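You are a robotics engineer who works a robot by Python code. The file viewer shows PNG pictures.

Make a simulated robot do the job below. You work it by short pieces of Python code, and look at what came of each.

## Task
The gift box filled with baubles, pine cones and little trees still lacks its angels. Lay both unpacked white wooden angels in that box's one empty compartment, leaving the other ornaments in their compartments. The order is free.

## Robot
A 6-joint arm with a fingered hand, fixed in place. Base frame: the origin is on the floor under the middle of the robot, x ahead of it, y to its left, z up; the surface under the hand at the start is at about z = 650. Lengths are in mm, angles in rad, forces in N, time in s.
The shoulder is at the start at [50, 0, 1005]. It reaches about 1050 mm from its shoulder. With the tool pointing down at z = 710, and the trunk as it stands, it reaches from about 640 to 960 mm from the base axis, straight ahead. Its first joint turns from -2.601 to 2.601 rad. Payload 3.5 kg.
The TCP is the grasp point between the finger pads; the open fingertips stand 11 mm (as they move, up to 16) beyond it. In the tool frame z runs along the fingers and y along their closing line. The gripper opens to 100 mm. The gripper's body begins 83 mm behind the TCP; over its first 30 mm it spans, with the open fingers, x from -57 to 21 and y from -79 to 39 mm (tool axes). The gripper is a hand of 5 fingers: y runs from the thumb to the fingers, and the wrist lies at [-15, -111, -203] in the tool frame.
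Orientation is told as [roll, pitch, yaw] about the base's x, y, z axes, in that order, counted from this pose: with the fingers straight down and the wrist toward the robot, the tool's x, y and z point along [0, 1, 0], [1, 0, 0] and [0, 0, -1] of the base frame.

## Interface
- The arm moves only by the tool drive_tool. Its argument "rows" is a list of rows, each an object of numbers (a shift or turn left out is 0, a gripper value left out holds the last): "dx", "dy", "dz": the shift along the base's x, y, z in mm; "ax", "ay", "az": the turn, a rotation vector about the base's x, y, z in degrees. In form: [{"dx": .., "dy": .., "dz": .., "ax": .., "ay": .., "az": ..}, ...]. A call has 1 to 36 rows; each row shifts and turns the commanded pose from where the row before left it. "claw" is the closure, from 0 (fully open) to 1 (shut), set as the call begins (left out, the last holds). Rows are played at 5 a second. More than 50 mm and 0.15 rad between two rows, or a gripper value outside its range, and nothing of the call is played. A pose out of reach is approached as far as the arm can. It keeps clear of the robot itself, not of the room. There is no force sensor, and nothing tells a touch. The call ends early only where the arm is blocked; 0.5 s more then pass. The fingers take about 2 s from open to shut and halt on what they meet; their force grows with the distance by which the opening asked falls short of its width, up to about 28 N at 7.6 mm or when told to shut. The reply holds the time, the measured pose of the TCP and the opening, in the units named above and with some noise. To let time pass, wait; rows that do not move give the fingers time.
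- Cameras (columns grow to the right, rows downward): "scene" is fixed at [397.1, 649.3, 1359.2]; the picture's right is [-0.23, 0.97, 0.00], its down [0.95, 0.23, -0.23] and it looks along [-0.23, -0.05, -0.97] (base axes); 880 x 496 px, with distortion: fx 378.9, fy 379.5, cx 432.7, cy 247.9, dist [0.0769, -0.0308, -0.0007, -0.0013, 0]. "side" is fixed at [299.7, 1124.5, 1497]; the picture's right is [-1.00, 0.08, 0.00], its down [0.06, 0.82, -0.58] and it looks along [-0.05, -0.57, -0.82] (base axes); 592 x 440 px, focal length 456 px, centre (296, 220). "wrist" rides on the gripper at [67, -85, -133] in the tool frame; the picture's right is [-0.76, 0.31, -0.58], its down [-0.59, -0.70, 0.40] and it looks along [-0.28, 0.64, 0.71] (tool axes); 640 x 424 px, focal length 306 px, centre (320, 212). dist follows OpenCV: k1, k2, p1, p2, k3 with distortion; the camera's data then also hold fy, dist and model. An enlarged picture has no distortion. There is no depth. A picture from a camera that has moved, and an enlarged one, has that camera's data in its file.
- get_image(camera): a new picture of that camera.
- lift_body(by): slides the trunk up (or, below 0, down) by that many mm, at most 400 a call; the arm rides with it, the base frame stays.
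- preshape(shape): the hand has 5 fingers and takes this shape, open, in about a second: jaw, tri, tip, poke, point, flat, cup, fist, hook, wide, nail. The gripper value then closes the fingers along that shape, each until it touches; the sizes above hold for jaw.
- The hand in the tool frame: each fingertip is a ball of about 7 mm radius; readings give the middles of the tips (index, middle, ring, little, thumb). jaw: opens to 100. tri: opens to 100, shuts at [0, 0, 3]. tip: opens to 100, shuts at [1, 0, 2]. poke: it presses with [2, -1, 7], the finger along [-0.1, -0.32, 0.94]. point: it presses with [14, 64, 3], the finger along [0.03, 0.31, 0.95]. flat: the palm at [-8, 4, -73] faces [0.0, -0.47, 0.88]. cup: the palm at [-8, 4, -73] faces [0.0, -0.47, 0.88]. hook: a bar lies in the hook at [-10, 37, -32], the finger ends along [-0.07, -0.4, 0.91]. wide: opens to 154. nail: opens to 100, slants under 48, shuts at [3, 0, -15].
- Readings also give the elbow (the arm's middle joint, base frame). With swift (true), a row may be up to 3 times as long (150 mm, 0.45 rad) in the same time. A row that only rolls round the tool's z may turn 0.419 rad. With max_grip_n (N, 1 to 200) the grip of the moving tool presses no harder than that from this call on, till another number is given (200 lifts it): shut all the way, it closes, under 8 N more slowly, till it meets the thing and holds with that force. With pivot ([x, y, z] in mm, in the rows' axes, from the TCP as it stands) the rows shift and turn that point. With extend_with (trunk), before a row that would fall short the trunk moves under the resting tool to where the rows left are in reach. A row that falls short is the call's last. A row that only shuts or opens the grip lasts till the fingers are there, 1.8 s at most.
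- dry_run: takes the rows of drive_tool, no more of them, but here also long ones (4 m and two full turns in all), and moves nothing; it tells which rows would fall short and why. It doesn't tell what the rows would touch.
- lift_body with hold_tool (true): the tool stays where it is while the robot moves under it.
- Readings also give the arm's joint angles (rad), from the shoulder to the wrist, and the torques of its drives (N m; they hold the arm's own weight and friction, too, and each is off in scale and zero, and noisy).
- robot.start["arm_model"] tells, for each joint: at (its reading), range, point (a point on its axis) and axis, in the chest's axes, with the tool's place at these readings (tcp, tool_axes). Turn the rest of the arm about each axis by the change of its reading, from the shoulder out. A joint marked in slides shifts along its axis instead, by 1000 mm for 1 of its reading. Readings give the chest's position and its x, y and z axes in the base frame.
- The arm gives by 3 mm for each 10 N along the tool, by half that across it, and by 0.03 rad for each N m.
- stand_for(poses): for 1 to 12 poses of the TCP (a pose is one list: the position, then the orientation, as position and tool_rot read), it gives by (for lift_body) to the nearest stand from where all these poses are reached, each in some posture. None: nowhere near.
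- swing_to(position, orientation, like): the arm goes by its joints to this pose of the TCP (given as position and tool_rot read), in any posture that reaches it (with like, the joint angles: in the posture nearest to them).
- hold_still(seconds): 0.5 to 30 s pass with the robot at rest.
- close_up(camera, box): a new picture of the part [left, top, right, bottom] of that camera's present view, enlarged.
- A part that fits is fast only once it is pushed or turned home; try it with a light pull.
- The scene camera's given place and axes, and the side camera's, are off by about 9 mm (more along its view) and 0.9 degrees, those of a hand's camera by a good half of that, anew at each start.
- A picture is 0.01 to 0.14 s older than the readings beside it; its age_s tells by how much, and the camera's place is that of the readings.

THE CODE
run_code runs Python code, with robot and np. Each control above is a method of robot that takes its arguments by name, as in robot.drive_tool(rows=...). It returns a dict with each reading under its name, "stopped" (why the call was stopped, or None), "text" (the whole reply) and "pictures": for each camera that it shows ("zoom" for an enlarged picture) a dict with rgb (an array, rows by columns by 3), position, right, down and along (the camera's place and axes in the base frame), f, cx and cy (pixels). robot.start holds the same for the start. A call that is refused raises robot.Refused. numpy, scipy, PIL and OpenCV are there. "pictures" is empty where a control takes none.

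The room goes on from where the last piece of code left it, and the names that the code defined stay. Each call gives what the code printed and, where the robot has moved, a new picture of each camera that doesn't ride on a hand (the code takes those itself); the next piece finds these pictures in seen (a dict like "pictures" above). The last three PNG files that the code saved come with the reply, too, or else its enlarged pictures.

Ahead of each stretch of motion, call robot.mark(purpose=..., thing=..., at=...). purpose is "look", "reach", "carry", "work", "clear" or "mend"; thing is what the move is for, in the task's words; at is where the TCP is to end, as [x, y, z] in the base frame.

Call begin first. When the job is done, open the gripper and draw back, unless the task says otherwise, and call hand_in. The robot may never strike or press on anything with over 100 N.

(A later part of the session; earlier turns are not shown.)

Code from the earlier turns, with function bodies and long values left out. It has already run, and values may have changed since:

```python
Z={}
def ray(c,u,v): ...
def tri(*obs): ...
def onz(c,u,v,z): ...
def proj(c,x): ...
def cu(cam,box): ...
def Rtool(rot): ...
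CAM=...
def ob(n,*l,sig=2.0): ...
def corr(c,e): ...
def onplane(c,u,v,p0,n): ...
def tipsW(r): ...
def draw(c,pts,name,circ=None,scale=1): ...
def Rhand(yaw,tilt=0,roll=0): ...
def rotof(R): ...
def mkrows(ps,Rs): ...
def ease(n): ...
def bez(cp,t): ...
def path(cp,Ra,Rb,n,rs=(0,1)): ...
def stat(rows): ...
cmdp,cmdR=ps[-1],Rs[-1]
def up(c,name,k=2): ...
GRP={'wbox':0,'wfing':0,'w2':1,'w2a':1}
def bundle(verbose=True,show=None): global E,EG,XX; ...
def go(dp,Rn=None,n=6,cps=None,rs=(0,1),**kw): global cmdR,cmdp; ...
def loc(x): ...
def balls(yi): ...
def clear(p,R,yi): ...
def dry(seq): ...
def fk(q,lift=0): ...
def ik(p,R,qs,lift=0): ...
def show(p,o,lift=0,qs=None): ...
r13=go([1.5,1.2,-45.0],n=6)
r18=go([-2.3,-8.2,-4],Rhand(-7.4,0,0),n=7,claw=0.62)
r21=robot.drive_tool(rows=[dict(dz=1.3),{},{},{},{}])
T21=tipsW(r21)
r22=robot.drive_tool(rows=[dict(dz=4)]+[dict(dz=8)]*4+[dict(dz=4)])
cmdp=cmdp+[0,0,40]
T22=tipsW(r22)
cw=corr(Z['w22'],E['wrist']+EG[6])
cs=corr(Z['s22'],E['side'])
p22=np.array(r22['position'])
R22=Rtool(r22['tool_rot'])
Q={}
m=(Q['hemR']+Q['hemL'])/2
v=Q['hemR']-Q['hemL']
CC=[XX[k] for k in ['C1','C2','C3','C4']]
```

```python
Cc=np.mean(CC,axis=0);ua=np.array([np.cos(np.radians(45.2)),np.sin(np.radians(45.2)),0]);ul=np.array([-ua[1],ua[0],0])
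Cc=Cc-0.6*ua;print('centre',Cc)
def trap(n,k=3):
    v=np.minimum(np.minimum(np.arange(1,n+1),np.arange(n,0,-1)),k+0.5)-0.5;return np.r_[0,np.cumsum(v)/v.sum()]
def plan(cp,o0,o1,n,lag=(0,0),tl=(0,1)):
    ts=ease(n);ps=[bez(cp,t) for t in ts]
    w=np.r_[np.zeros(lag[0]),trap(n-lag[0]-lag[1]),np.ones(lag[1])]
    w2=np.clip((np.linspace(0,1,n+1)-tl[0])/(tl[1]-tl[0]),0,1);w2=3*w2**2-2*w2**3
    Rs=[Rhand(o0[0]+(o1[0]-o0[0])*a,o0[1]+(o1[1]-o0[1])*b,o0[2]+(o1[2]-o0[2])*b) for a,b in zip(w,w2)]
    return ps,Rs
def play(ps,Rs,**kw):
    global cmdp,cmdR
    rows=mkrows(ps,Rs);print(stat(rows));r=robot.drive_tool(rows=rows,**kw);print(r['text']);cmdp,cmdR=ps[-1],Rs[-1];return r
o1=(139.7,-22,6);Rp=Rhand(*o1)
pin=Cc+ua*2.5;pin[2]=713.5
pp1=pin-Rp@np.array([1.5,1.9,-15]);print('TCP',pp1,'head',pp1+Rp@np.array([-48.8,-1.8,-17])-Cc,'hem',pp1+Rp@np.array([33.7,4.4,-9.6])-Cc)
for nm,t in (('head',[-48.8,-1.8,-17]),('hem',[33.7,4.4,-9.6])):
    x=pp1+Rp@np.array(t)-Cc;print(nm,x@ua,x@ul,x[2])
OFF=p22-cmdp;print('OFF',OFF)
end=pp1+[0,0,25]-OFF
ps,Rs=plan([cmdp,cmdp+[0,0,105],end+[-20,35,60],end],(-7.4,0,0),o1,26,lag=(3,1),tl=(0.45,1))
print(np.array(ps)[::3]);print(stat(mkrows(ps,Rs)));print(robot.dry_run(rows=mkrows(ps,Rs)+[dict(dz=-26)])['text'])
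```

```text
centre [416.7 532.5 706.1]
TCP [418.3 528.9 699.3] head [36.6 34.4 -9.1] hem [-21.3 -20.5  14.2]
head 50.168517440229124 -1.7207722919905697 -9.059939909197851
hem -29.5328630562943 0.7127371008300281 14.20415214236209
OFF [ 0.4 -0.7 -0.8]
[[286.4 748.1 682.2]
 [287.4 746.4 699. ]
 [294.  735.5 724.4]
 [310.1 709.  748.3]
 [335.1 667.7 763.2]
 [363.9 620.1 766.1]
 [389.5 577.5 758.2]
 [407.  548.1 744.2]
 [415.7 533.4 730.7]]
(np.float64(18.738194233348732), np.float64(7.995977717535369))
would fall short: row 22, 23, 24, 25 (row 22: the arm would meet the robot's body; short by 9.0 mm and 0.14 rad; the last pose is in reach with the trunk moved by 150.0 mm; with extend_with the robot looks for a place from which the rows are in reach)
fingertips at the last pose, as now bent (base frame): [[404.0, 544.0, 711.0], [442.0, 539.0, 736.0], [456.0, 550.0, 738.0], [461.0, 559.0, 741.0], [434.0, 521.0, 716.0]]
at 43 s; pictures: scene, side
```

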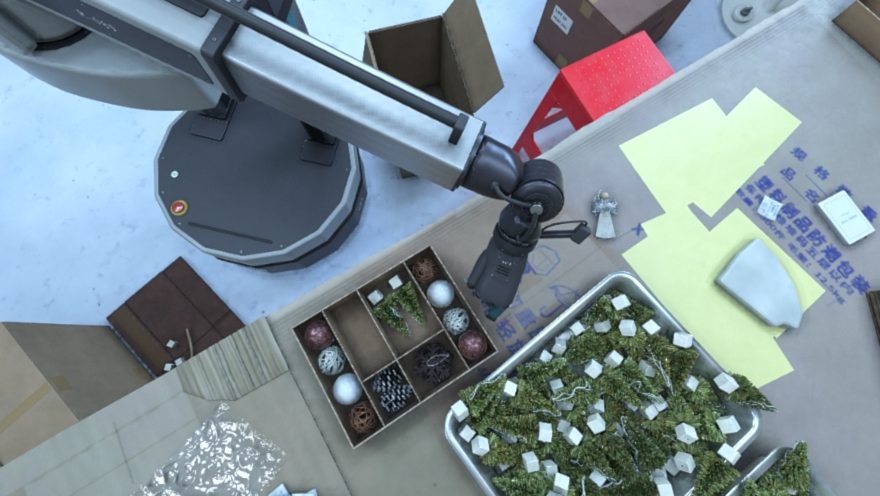

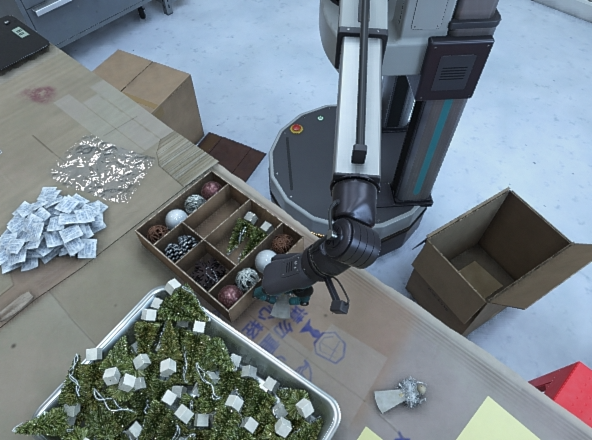

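```python
def test(o,p,mid):
    return dry([([340,660,770],mid),(np.array(p)+[0,0,30],o),(p,o)]).split('\n')[0][:150]
for tau in (-15,-10,-5,0): print(139.7,tau,test((139.7,tau,6),[418,529,699],(66,0,0)))
for tau in (-22,-30): print(-40.3,tau,test((-40.3,tau,6),[414,535,699],(-20,0,0)))
for tau in (30,40,50,55): print(135,tau,test((135,tau,4),[425,543,705],(66,0,0)))
for tau in (10,20,25): print(-45,tau,test((-45,tau,4),[410,528,705],(-20,0,0)))
```

```text
139.7 -15 would fall short: row 2, 3 (row 2: the arm would meet the robot's body; short by 35.0 mm and 0.279 rad; the last pose is in reach with the trunk moved
139.7 -10 would fall short: row 2, 3 (row 2: the arm would meet the robot's body; short by 19.0 mm and 0.157 rad; another posture of the arm reaches the last po
139.7 -5 every row is in reach
139.7 0 every row is in reach
-40.3 -22 every row is in reach
-40.3 -30 every row is in reach
135 30 every row is in reach
135 40 every row is in reach
135 50 every row is in reach
135 55 every row is in reach
-45 10 every row is in reach
-45 20 every row is in reach
-45 25 every row is in reach
at 43 s; pictures: scene, side
```

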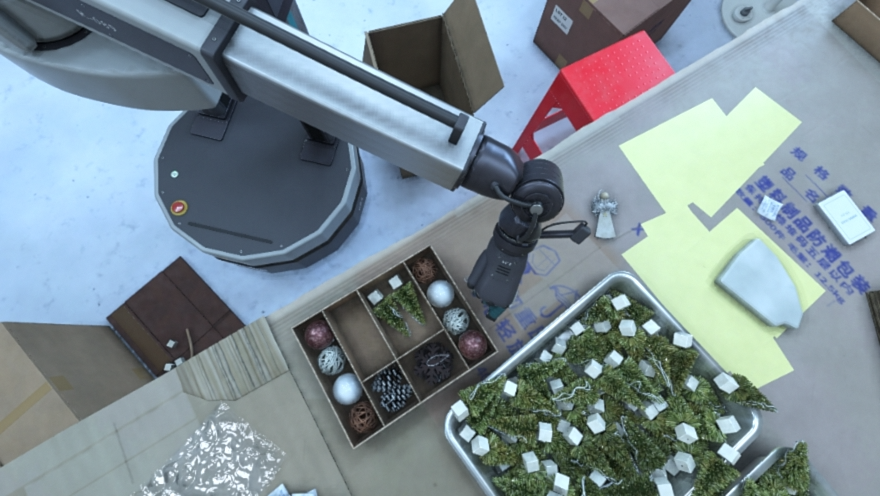

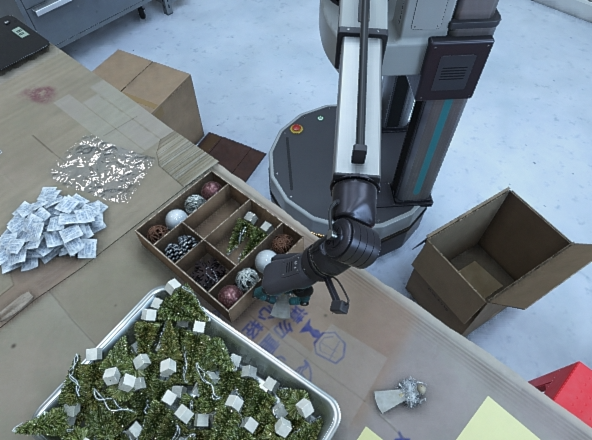

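```python
o1=(-40.2,-22,6);Rp=Rhand(*o1)
pin=Cc-ua*7;pin[2]=713.5
pp1=pin-Rp@np.array([1.5,1.4,-15]);print('TCP',pp1)
for nm,t in (('head',[-48.8,-1.8,-17]),('hem',[33.7,4.4,-9.6])):
    x=pp1+Rp@np.array(t)-Cc;print(nm,x@ua,x@ul,x[2])
robot.mark(purpose='carry',thing='first white wooden angel',at=[float(v) for v in pp1])
OFF=np.array([0.5,-0.7,-0.3])
end=pp1+[0,0,25]-OFF
ps,Rs=plan([cmdp,cmdp+[0,0,100],end+[-20,35,50],end],(-7.4,0,0),o1,17,lag=(4,1),tl=(0.35,1))
print(np.array(ps)[::2]);t=robot.dry_run(rows=mkrows(ps,Rs)+[dict(dz=-26)])['text'];print(t)
assert t.startswith('every row')
r23=play(ps,Rs)
T23=tipsW(r23);print(T23[0],T23[4],rotof(Rp).round(3).tolist())
Z['w23']=robot.get_image(camera='wrist')['pictures']['wrist'];CAM['w23']='wrist'
Z['c23']=cu('scene',[300,270,430,390]);CAM['c23']='scene'
Z['s23']=cu('side',[165,160,275,260]);CAM['s23']='side'
draw(corr(Z['w23'],E['wrist']),CC,'a.png',scale=2)
draw(corr(Z['c23'],E['scene']),CC,'b.png',scale=1)
draw(corr(Z['s23'],E['side']),CC,'c.png',scale=2)
```

```text
TCP [412.3 532.7 699.3]
head -54.63156835652106 1.1419132457237355 -9.11220414083175
hem 25.07393802086074 -1.1524873604691552 14.151887910728192
[[286.4 748.1 682.2]
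 [287.4 746.3 698.6]
 [294.  735.1 723. ]
 [310.1 707.7 745.2]
 [334.7 665.7 758.2]
 [362.5 618.1 759.6]
 [386.7 576.5 751.5]
 [402.8 549.  738.9]
 [410.3 535.9 727.8]]
every row is in reach
fingertips at the last pose, as now bent (base frame): [[428.0, 517.0, 710.0], [389.0, 522.0, 735.0], [376.0, 511.0, 738.0], [370.0, 501.0, 740.0], [398.0, 540.0, 716.0]]
(np.float64(27.72741193287658), np.float64(4.894062680133399))
t: 46.6
position: [412.2, 533.4, 723.3]
tool_rot: [0.386, 0.101, -0.697]
gripper_width: 24.3
shape: nail
fingertips: [[2.9, 20.3, -15.3], [-7.1, -15.2, -40.6], [-23.6, -18.7, -48.1], [-31.9, -17.4, -56.5], [3.5, -18.4, -15.0]]
joint angles: [-1.148, 1.419, 0.0, 0.098, -0.651, -1.302, 2.135]
joint torques: [-0.91, 15.12, -0.11, -3.76, -0.67, 0.09, -0.18]
elbow: [242.5, 431.9, 935.4]
joints allow a turn about the tool's z of: [1.222, -1.222]
trunk travel left (down, up): [-500.0, 210.0]
chest position: [-1.0, 1.9, 1005.1]
chest axes: [[1.0, 0.0, 0.0013], [0.0, 1.0, -0.0018], [-0.0013, 0.0018, 1.0]]
[426.9 517.1 736.4] [397.8 542.3 740.3] [0.384, 0.105, -0.702]
at 47 s; pictures: scene, side, a.png, b.png, c.png
```

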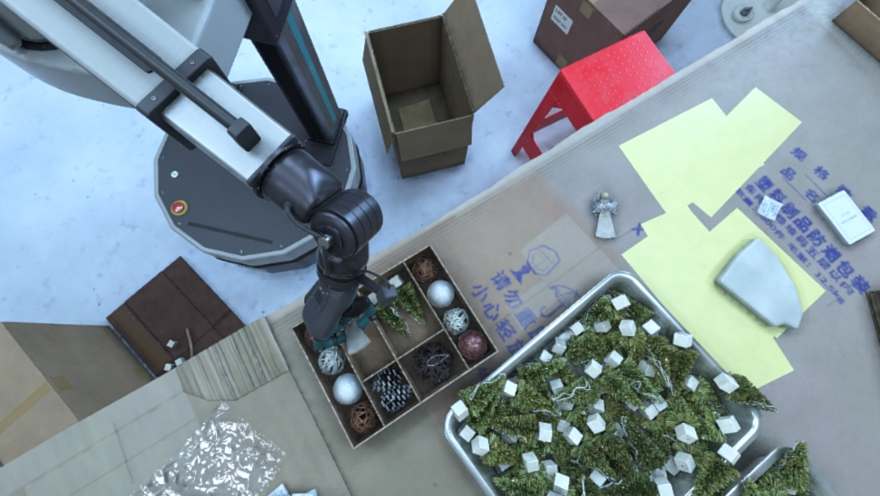

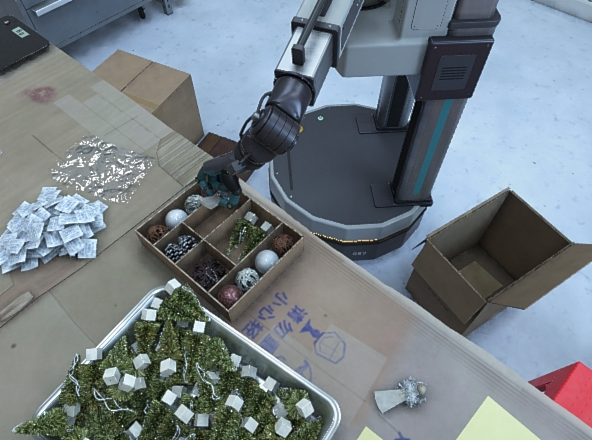

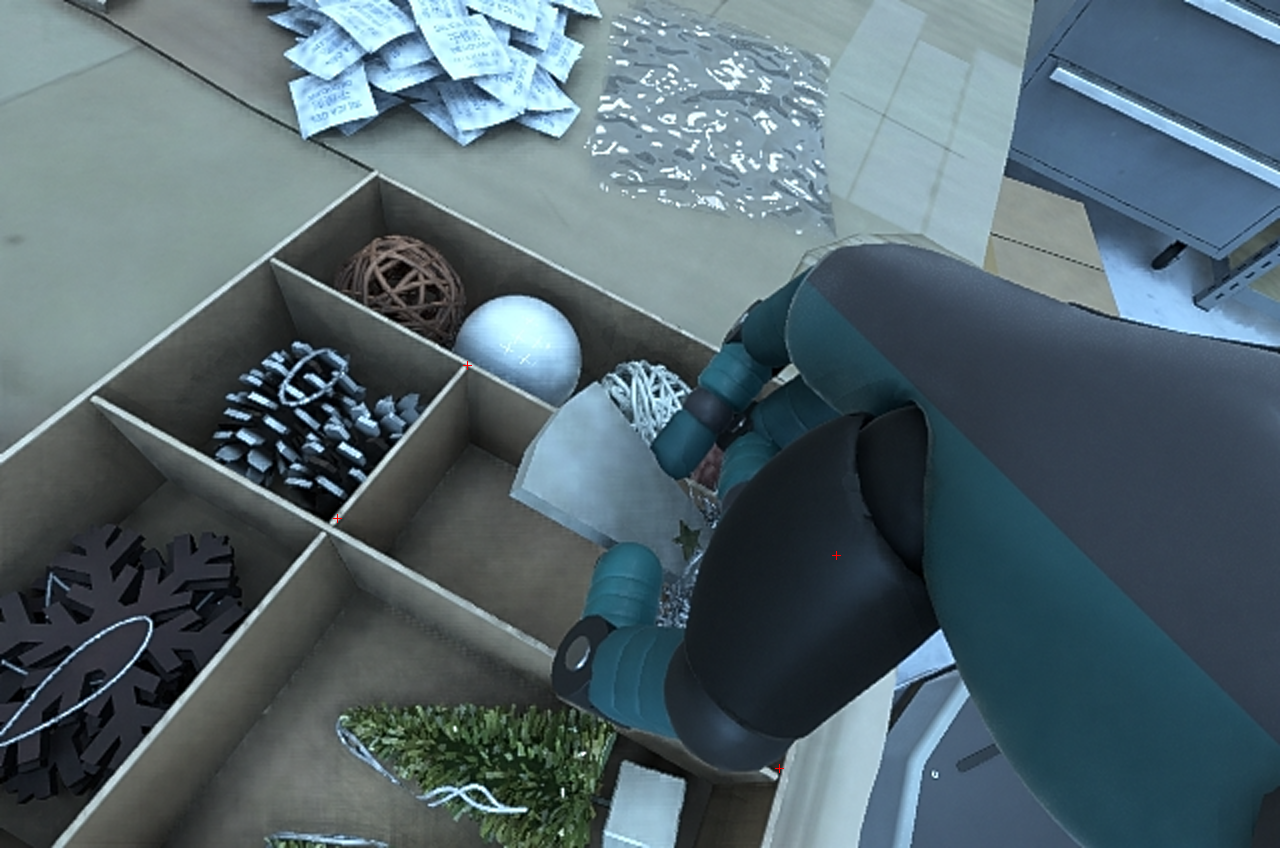

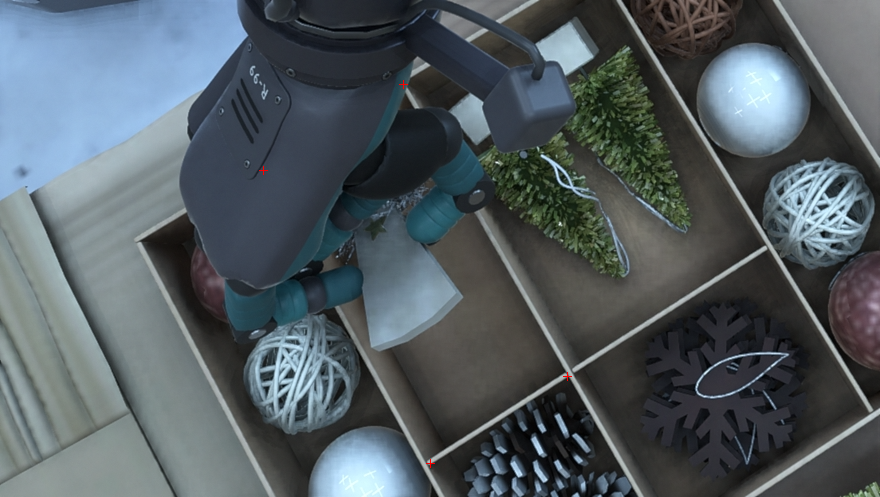

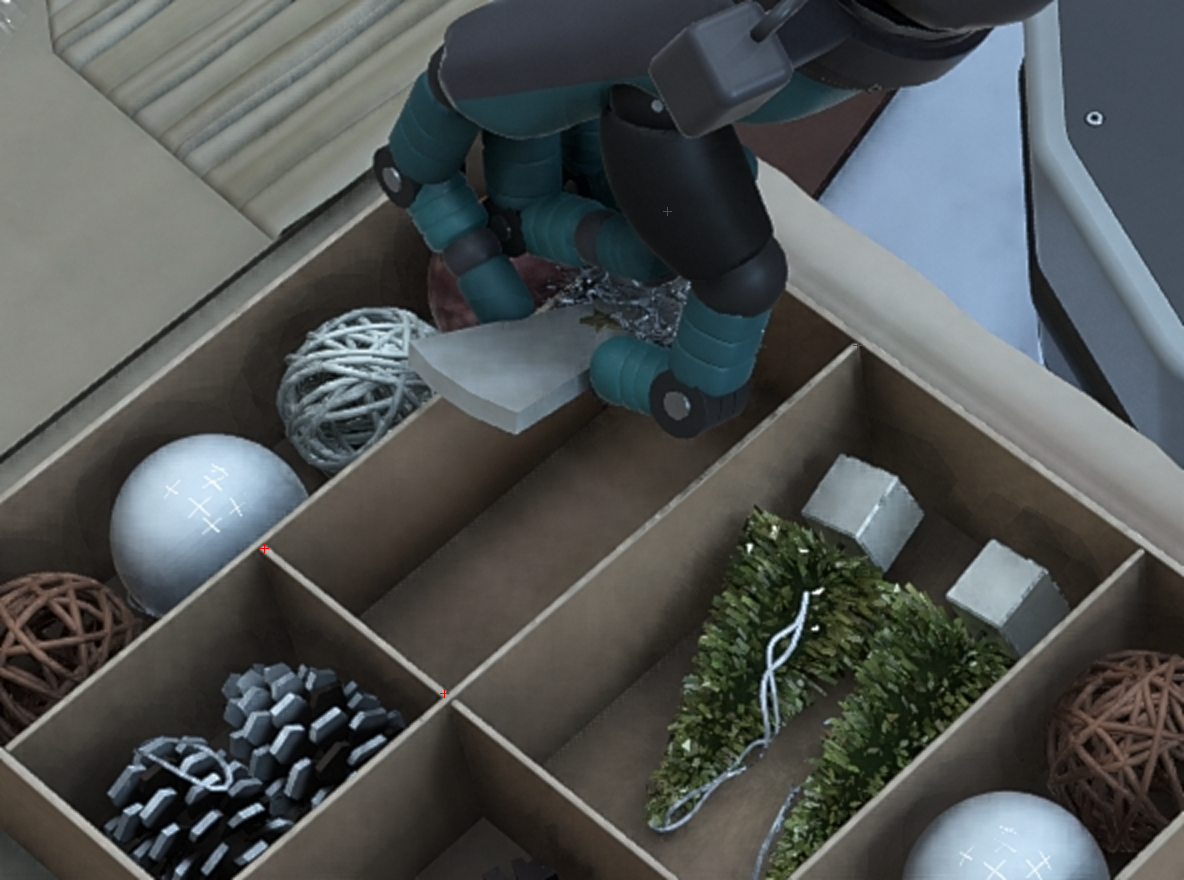

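```python
cw=corr(Z['w23'],E['wrist']);cs=corr(Z['s23'],E['side']);cc=corr(Z['c23'],E['scene'])
def rel(x): d=x-Cc;return np.array([d@ua,d@ul,d[2]])
Q={}
for n,(a_,b_,c_) in {'hemR':((597,381),(413,344),(371,346)),'hemL':((521,486),(518,412),(462,295)),'star':((687,539),(599,320),(377,227)),'tIP':((578,652),(677,405),(476,198))}.items():
    x,e=tri((cw,a_[0]/2,a_[1]/2),(cs,b_[0]/2,b_[1]/2),(cc,*c_));Q[n]=x;print(n,rel(x),e)
m=(Q['hemR']+Q['hemL'])/2;v=Q['star']-m;v/=np.linalg.norm(v)
print('head approx',rel(m+v*80),'tips',rel(T23[0]),rel(T23[4]))
```

```text
hemR [ 21.1 -20.9  41.7] [0.5, 0.1, 0.5]
hemL [22.4 18.1 49.3] [1.0, 0.8, 1.0]
star [-17.8   0.4  29.9] [1.3, 1.2, 0.3]
tIP [-5.4 40.8 44.3] [1.4, 0.5, 0.9]
head approx [-52.6   2.1  16.2] tips [ -3.8 -18.1  30.4] [-6.4 20.3 34.2]
at 47 s; pictures: none, as the robot has not moved
```

```python
r24=go(-1.5*ua+[0,0,-26],n=5)
robot.mark(purpose='clear',thing='first white wooden angel',at=[float(v) for v in r24['position']])
r25=robot.drive_tool(rows=[{}],claw=0.62);print(r25['text'])
Z['w25']=robot.get_image(camera='wrist')['pictures']['wrist'];CAM['w25']='wrist'
Z['c25']=cu('scene',[300,270,430,390]);CAM['c25']='scene'
Z['s25']=cu('side',[165,160,275,260]);CAM['s25']='side'
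draw(corr(Z['w25'],E['wrist']),CC,'a.png',scale=2)
draw(corr(Z['c25'],E['scene']),CC,'b.png',scale=1)
draw(corr(Z['s25'],E['side']),CC,'c.png',scale=2)
```

```text
(np.float64(7.083759453849238), np.float64(0.0))
t: 47.9
position: [412.3, 531.3, 698.2]
tool_rot: [0.391, 0.107, -0.699]
gripper_width: 24.3
shape: nail
fingertips: [[2.9, 20.3, -15.3], [-7.1, -15.2, -40.6], [-23.6, -18.7, -48.1], [-31.9, -17.4, -56.5], [3.5, -18.4, -15.0]]
joint angles: [-1.147, 1.375, 0.0, 0.101, -0.658, -1.262, 2.166]
joint torques: [-0.97, 15.76, -0.68, -4.96, -0.55, 0.12, -0.2]
elbow: [243.1, 430.8, 908.4]
joints allow a turn about the tool's z of: [1.222, -1.396]
trunk travel left (down, up): [-500.0, 210.0]
chest position: [-1.0, 2.0, 1005.1]
chest axes: [[1.0, 0.0, 0.0013], [0.0, 1.0, -0.0018], [-0.0013, 0.0018, 1.0]]
t: 49.4
position: [412.2, 531.3, 698.5]
tool_rot: [0.389, 0.107, -0.699]
gripper_width: 38.3
shape: nail
fingertips: [[2.0, 25.8, -14.1], [-9.5, -11.9, -33.0], [-23.9, -18.0, -41.0], [-33.2, -16.2, -49.3], [2.6, -26.1, -13.2]]
joint angles: [-1.147, 1.375, 0.0, 0.101, -0.656, -1.262, 2.166]
joint torques: [-0.55, 16.1, -0.8, -5.58, -0.61, 0.1, -0.07]
elbow: [245.3, 431.7, 911.5]
joints allow a turn about the tool's z of: [1.222, -1.396]
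trunk travel left (down, up): [-500.0, 210.0]
chest position: [-1.0, 1.9, 1005.1]
chest axes: [[1.0, 0.0, 0.0013], [0.0, 1.0, -0.0018], [-0.0013, 0.0018, 1.0]]
at 49 s; pictures: scene, side, a.png, b.png, c.png
```

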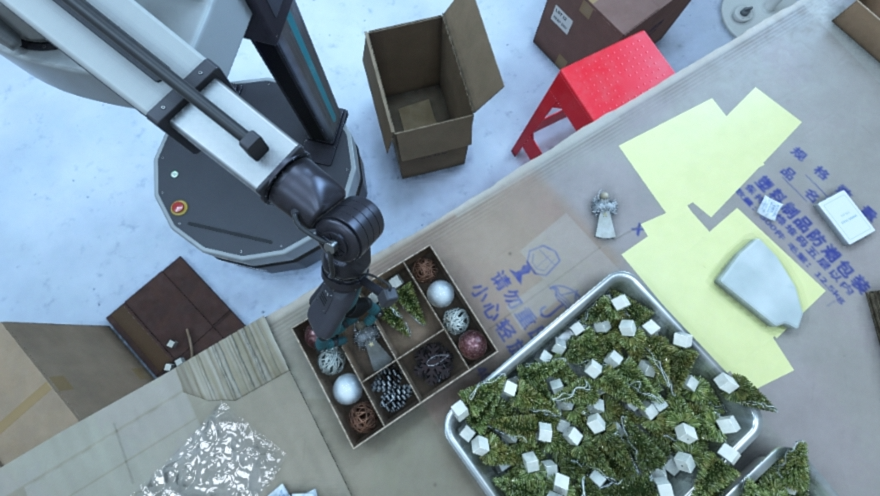

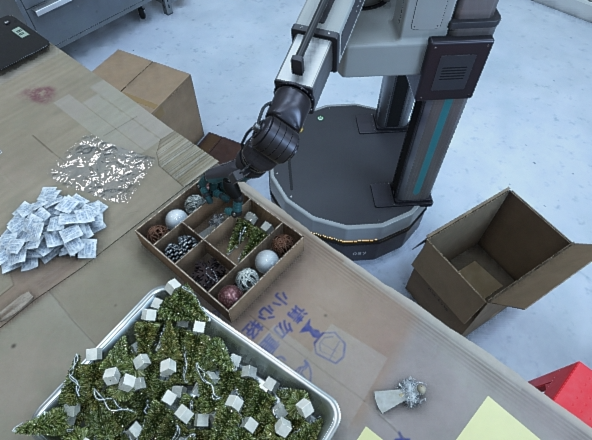

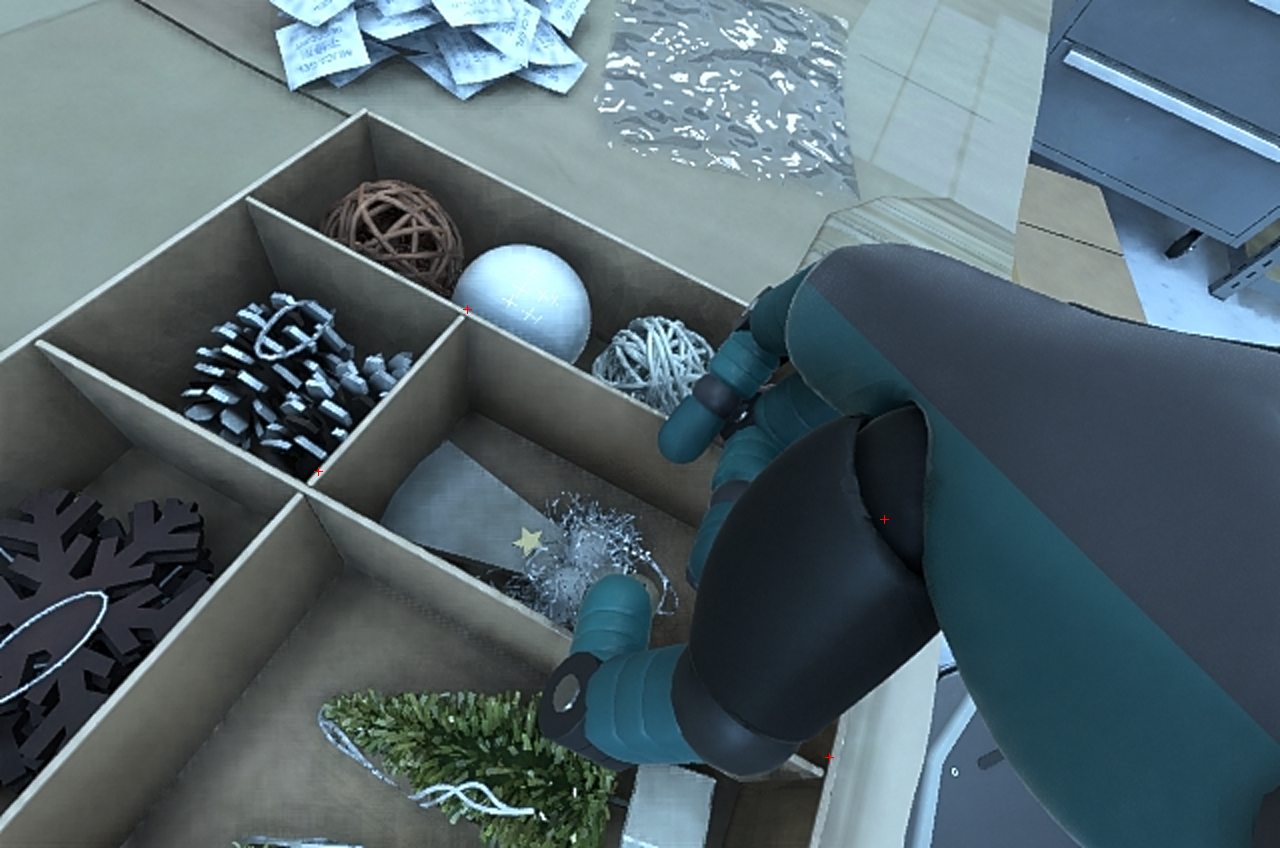

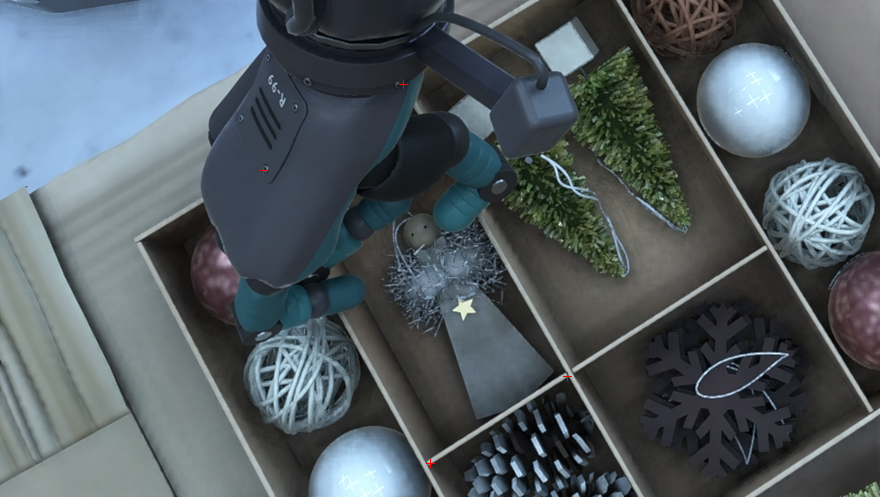

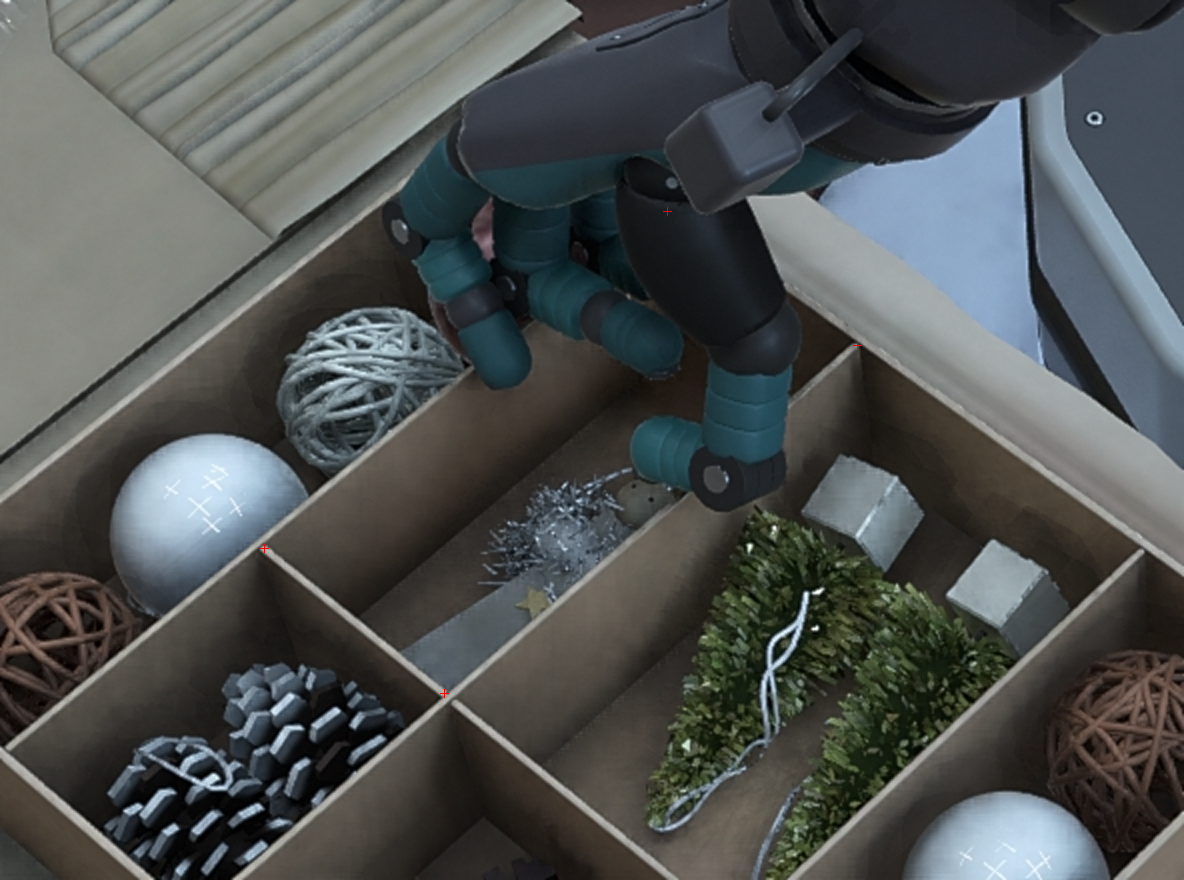

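```python
print([XX[k] for k in ['a2L','a2R','a2head','a2star']])
hem2=(XX['a2L']+XX['a2R'])/2;u2=hem2-XX['a2head'];u2[2]=0;u2/=np.linalg.norm(u2);hem2=hem2+2.7*u2
ang2=np.degrees(np.arctan2(u2[1],u2[0]));print(hem2,ang2)
qs=np.array([-1.45,1.5,0,0.33,0.2,-0.9,-0.4])
for lift in (-130,-170):
  for dy in (0,-6):
    for tau in (0,8,12,16,20):
      for off in (0,5):
        R=Rhand(ang2+90+dy,tau,0);c=hem2-u2*29;c[2]=658.2
        p=c-R@np.array([2.3,off,-15]);q,e=ik(p,R,qs,lift)
        print(lift,dy,tau,off,p,q[3].round(3),end=' | ')
      print()
# model bias against the readings
for rr in (r13,r22,r18):
    q,e=ik(np.array(rr['position']),Rtool(rr['tool_rot']),np.array(rr['joint angles']));print(q[3].round(4),rr['joint angles'][3])
cc=corr(Z['c25'],E['scene'])
print('angel1 head',rel(onz(cc,421,231,664)),'hem',rel(onz(cc,476,419,660)),rel(onz(cc,553,371,660)))
```

```text
[array([136.7, 916.1, 656.9]), array([129.7, 953.3, 656.9]), array([ 53.6, 919.9, 661.3]), array([ 91. , 926.6, 661.1])]
[135.8 935.2 656.9] 10.523728721924451
-130 0 0 0 [109.6 930.3 643.2] 0.35 | -130 0 0 5 [110.5 925.4 643.2] 0.345 | 
-130 0 8 0 [111.6 930.7 643.7] 0.343 | -130 0 8 5 [112.5 925.8 643.7] 0.338 | 
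-130 0 12 0 [112.6 930.9 644. ] 0.339 | -130 0 12 5 [113.5 926.  644. ] 0.334 | 
-130 0 16 0 [113.6 931.1 644.4] 0.336 | -130 0 16 5 [114.5 926.2 644.4] 0.331 | 
-130 0 20 0 [114.5 931.2 644.9] 0.333 | -130 0 20 5 [115.4 926.3 644.9] 0.328 | 
-130 -6 0 0 [109.6 930.1 643.2] 0.345 | -130 -6 0 5 [110.  925.1 643.2] 0.341 | 
-130 -6 8 0 [111.7 930.3 643.7] 0.341 | -130 -6 8 5 [112.1 925.3 643.7] 0.336 | 
-130 -6 12 0 [112.7 930.3 644. ] 0.339 | -130 -6 12 5 [113.1 925.3 644. ] 0.334 | 
-130 -6 16 0 [113.6 930.4 644.4] 0.338 | -130 -6 16 5 [114.  925.4 644.4] 0.333 | 
-130 -6 20 0 [114.6 930.5 644.9] 0.336 | -130 -6 20 5 [115.  925.5 644.9] 0.331 | 
-170 0 0 0 [109.6 930.3 643.2] 0.35 | -170 0 0 5 [110.5 925.4 643.2] 0.345 | 
-170 0 8 0 [111.6 930.7 643.7] 0.342 | -170 0 8 5 [112.5 925.8 643.7] 0.337 | 
-170 0 12 0 [112.6 930.9 644. ] 0.339 | -170 0 12 5 [113.5 926.  644. ] 0.334 | 
-170 0 16 0 [113.6 931.1 644.4] 0.336 | -170 0 16 5 [114.5 926.2 644.4] 0.331 | 
-170 0 20 0 [114.5 931.2 644.9] 0.333 | -170 0 20 5 [115.4 926.3 644.9] 0.328 | 
-170 -6 0 0 [109.6 930.1 643.2] 0.345 | -170 -6 0 5 [110.  925.1 643.2] 0.34 | 
-170 -6 8 0 [111.7 930.3 643.7] 0.341 | -170 -6 8 5 [112.1 925.3 643.7] 0.336 | 
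-170 -6 12 0 [112.7 930.3 644. ] 0.339 | -170 -6 12 5 [113.1 925.3 644. ] 0.334 | 
-170 -6 16 0 [113.6 930.4 644.4] 0.337 | -170 -6 16 5 [114.  925.4 644.4] 0.332 | 
-170 -6 20 0 [114.6 930.5 644.9] 0.336 | -170 -6 20 5 [115.  925.5 644.9] 0.331 | 
0.3255 0.323
0.2874 0.286
0.2913 0.288
angel1 head [-16.6   4.2 -42.1] hem [ 63.4 -15.2 -46.1] [ 63.9  22.5 -46.1]
at 49 s; pictures: none, as the robot has not moved
```

```python
o2=(ang2+90,22,0);Rg2=Rhand(*o2);c=hem2-u2*35;c[2]=658.2
pg2=c-Rg2@np.array([2.3,2.5,-15]);print(pg2,ik(pg2,Rg2,qs,-140)[0].round(3).tolist(),ik(pg2+[0,0,30],Rg2,qs,-140)[0].round(3).tolist())
OFF=np.array([0.8,-0.7,-0.3])
end=pg2+[0,0,30+140]-OFF
ps,Rs=plan([cmdp,cmdp+[0,0,130],end+[90,-130,10],end],o1,o2,24,lag=(2,0),tl=(0.1,0.9))
rows=mkrows(ps,Rs);print(np.array(ps)[::3],stat(rows));t=robot.dry_run(rows=rows)['text'];print(t)
```

```text
[109.5 927.8 645.2] [-1.547, 1.538, 0.0, 0.328, -0.23, -0.831, -0.244] [-1.547, 1.575, 0.0, 0.328, -0.223, -0.867, -0.255]
[[410.7 532.3 698.6]
 [408.2 535.4 721.7]
 [392.1 555.7 756.5]
 [353.1 605.2 788.5]
 [293.5 681.6 809.5]
 [226.1 769.2 818.5]
 [167.1 847.5 819.4]
 [127.2 902.2 817.2]
 [108.7 928.5 815.5]] (np.float64(37.28284804195924), np.float64(8.345703836221595))
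every row is in reach
fingertips at the last pose, as now bent (base frame): [[98.0, 952.0, 827.0], [108.0, 915.0, 849.0], [120.0, 912.0, 862.0], [125.0, 914.0, 874.0], [108.0, 901.0, 827.0]]
at 49 s; pictures: scene, side
```

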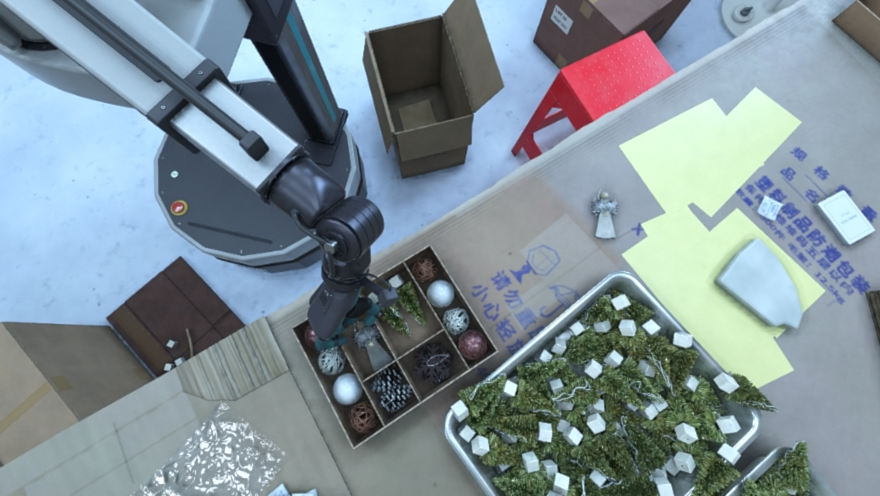

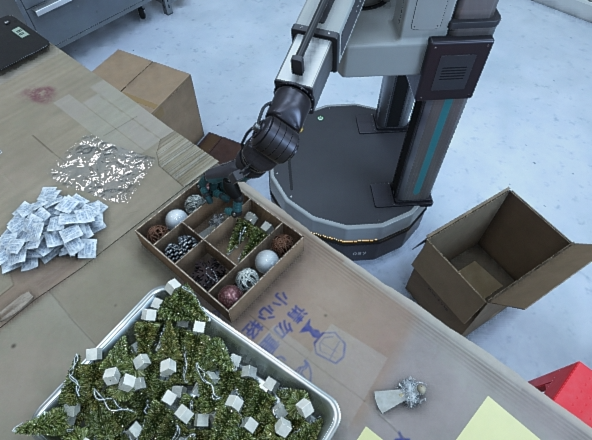

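```python
robot.mark(purpose='reach',thing='second white wooden angel',at=[float(v) for v in pg2])
r=play(ps,Rs)
r26=robot.lift_body(by=-140);print(r26['text']);cmdp=cmdp+[0,0,-140]
T26=tipsW(r26);print(T26[0],T26[4],rotof(Rg2).round(3).tolist())
Z['w26']=cu('wrist',[170,170,400,400]);CAM['w26']='wrist';GRP['w26']=7
Z['s26']=cu('side',[355,345,455,435]);CAM['s26']='side'
Z['c26']=cu('scene',[560,165,670,255]);CAM['c26']='scene'
AA=[XX[k] for k in ['a2L','a2R','a2head','a2star']]
draw(corr(Z['w26'],E['wrist']),AA,'a.png',scale=2)
draw(corr(Z['s26'],E['side']),[T26[0],T26[4]],'b.png',7,scale=2)
draw(corr(Z['c26'],E['scene']),[T26[0],T26[4]],'c.png',7,scale=2)
```

```text
(np.float64(37.28284804195924), np.float64(8.345703836221595))
t: 54.5
position: [110.6, 927.7, 816.1]
tool_rot: [-0.381, 0.006, 1.749]
gripper_width: 38.3
shape: nail
fingertips: [[2.0, 25.8, -14.1], [-9.5, -11.9, -33.0], [-24.4, -16.4, -41.3], [-33.0, -15.8, -48.5], [2.6, -26.1, -13.2]]
joint angles: [-1.545, 1.58, 0.0, 0.326, -0.222, -0.874, -0.253]
joint torques: [-0.32, 22.17, -0.37, 0.28, 0.13, 1.07, -0.08]
elbow: [70.4, 704.5, 1011.8]
joints allow a turn about the tool's z of: [0.698, -0.175]
trunk travel left (down, up): [-500.0, 210.0]
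chest position: [-1.5, 2.7, 1005.1]
chest axes: [[1.0, 0.0, 0.0018], [0.0, 1.0, -0.0026], [-0.0018, 0.0026, 1.0]]
t: 56.7
position: [110.2, 928.7, 674.6]
tool_rot: [-0.382, 0.006, 1.756]
gripper_width: 38.3
shape: nail
fingertips: [[2.0, 25.8, -14.1], [-9.5, -11.9, -33.0], [-24.4, -16.4, -41.3], [-33.0, -15.8, -48.5], [2.6, -26.1, -13.2]]
joint angles: [-1.543, 1.581, 0.0, 0.326, -0.215, -0.874, -0.265]
joint torques: [-0.59, 21.9, -0.53, 0.15, 0.07, 0.99, -0.07]
elbow: [69.1, 705.9, 871.4]
trunk travel left (down, up): [-360.0, 350.0]
chest position: [-1.4, 2.5, 864.8]
chest axes: [[1.0, 0.0, 0.0018], [0.0, 1.0, -0.0025], [-0.0018, 0.0025, 1.0]]
[ 98.4 952.8 686.8] [107.8 901.8 686. ] [-0.384, 0.0, 1.754]
at 57 s; pictures: scene, side, a.png, b.png, c.png
```

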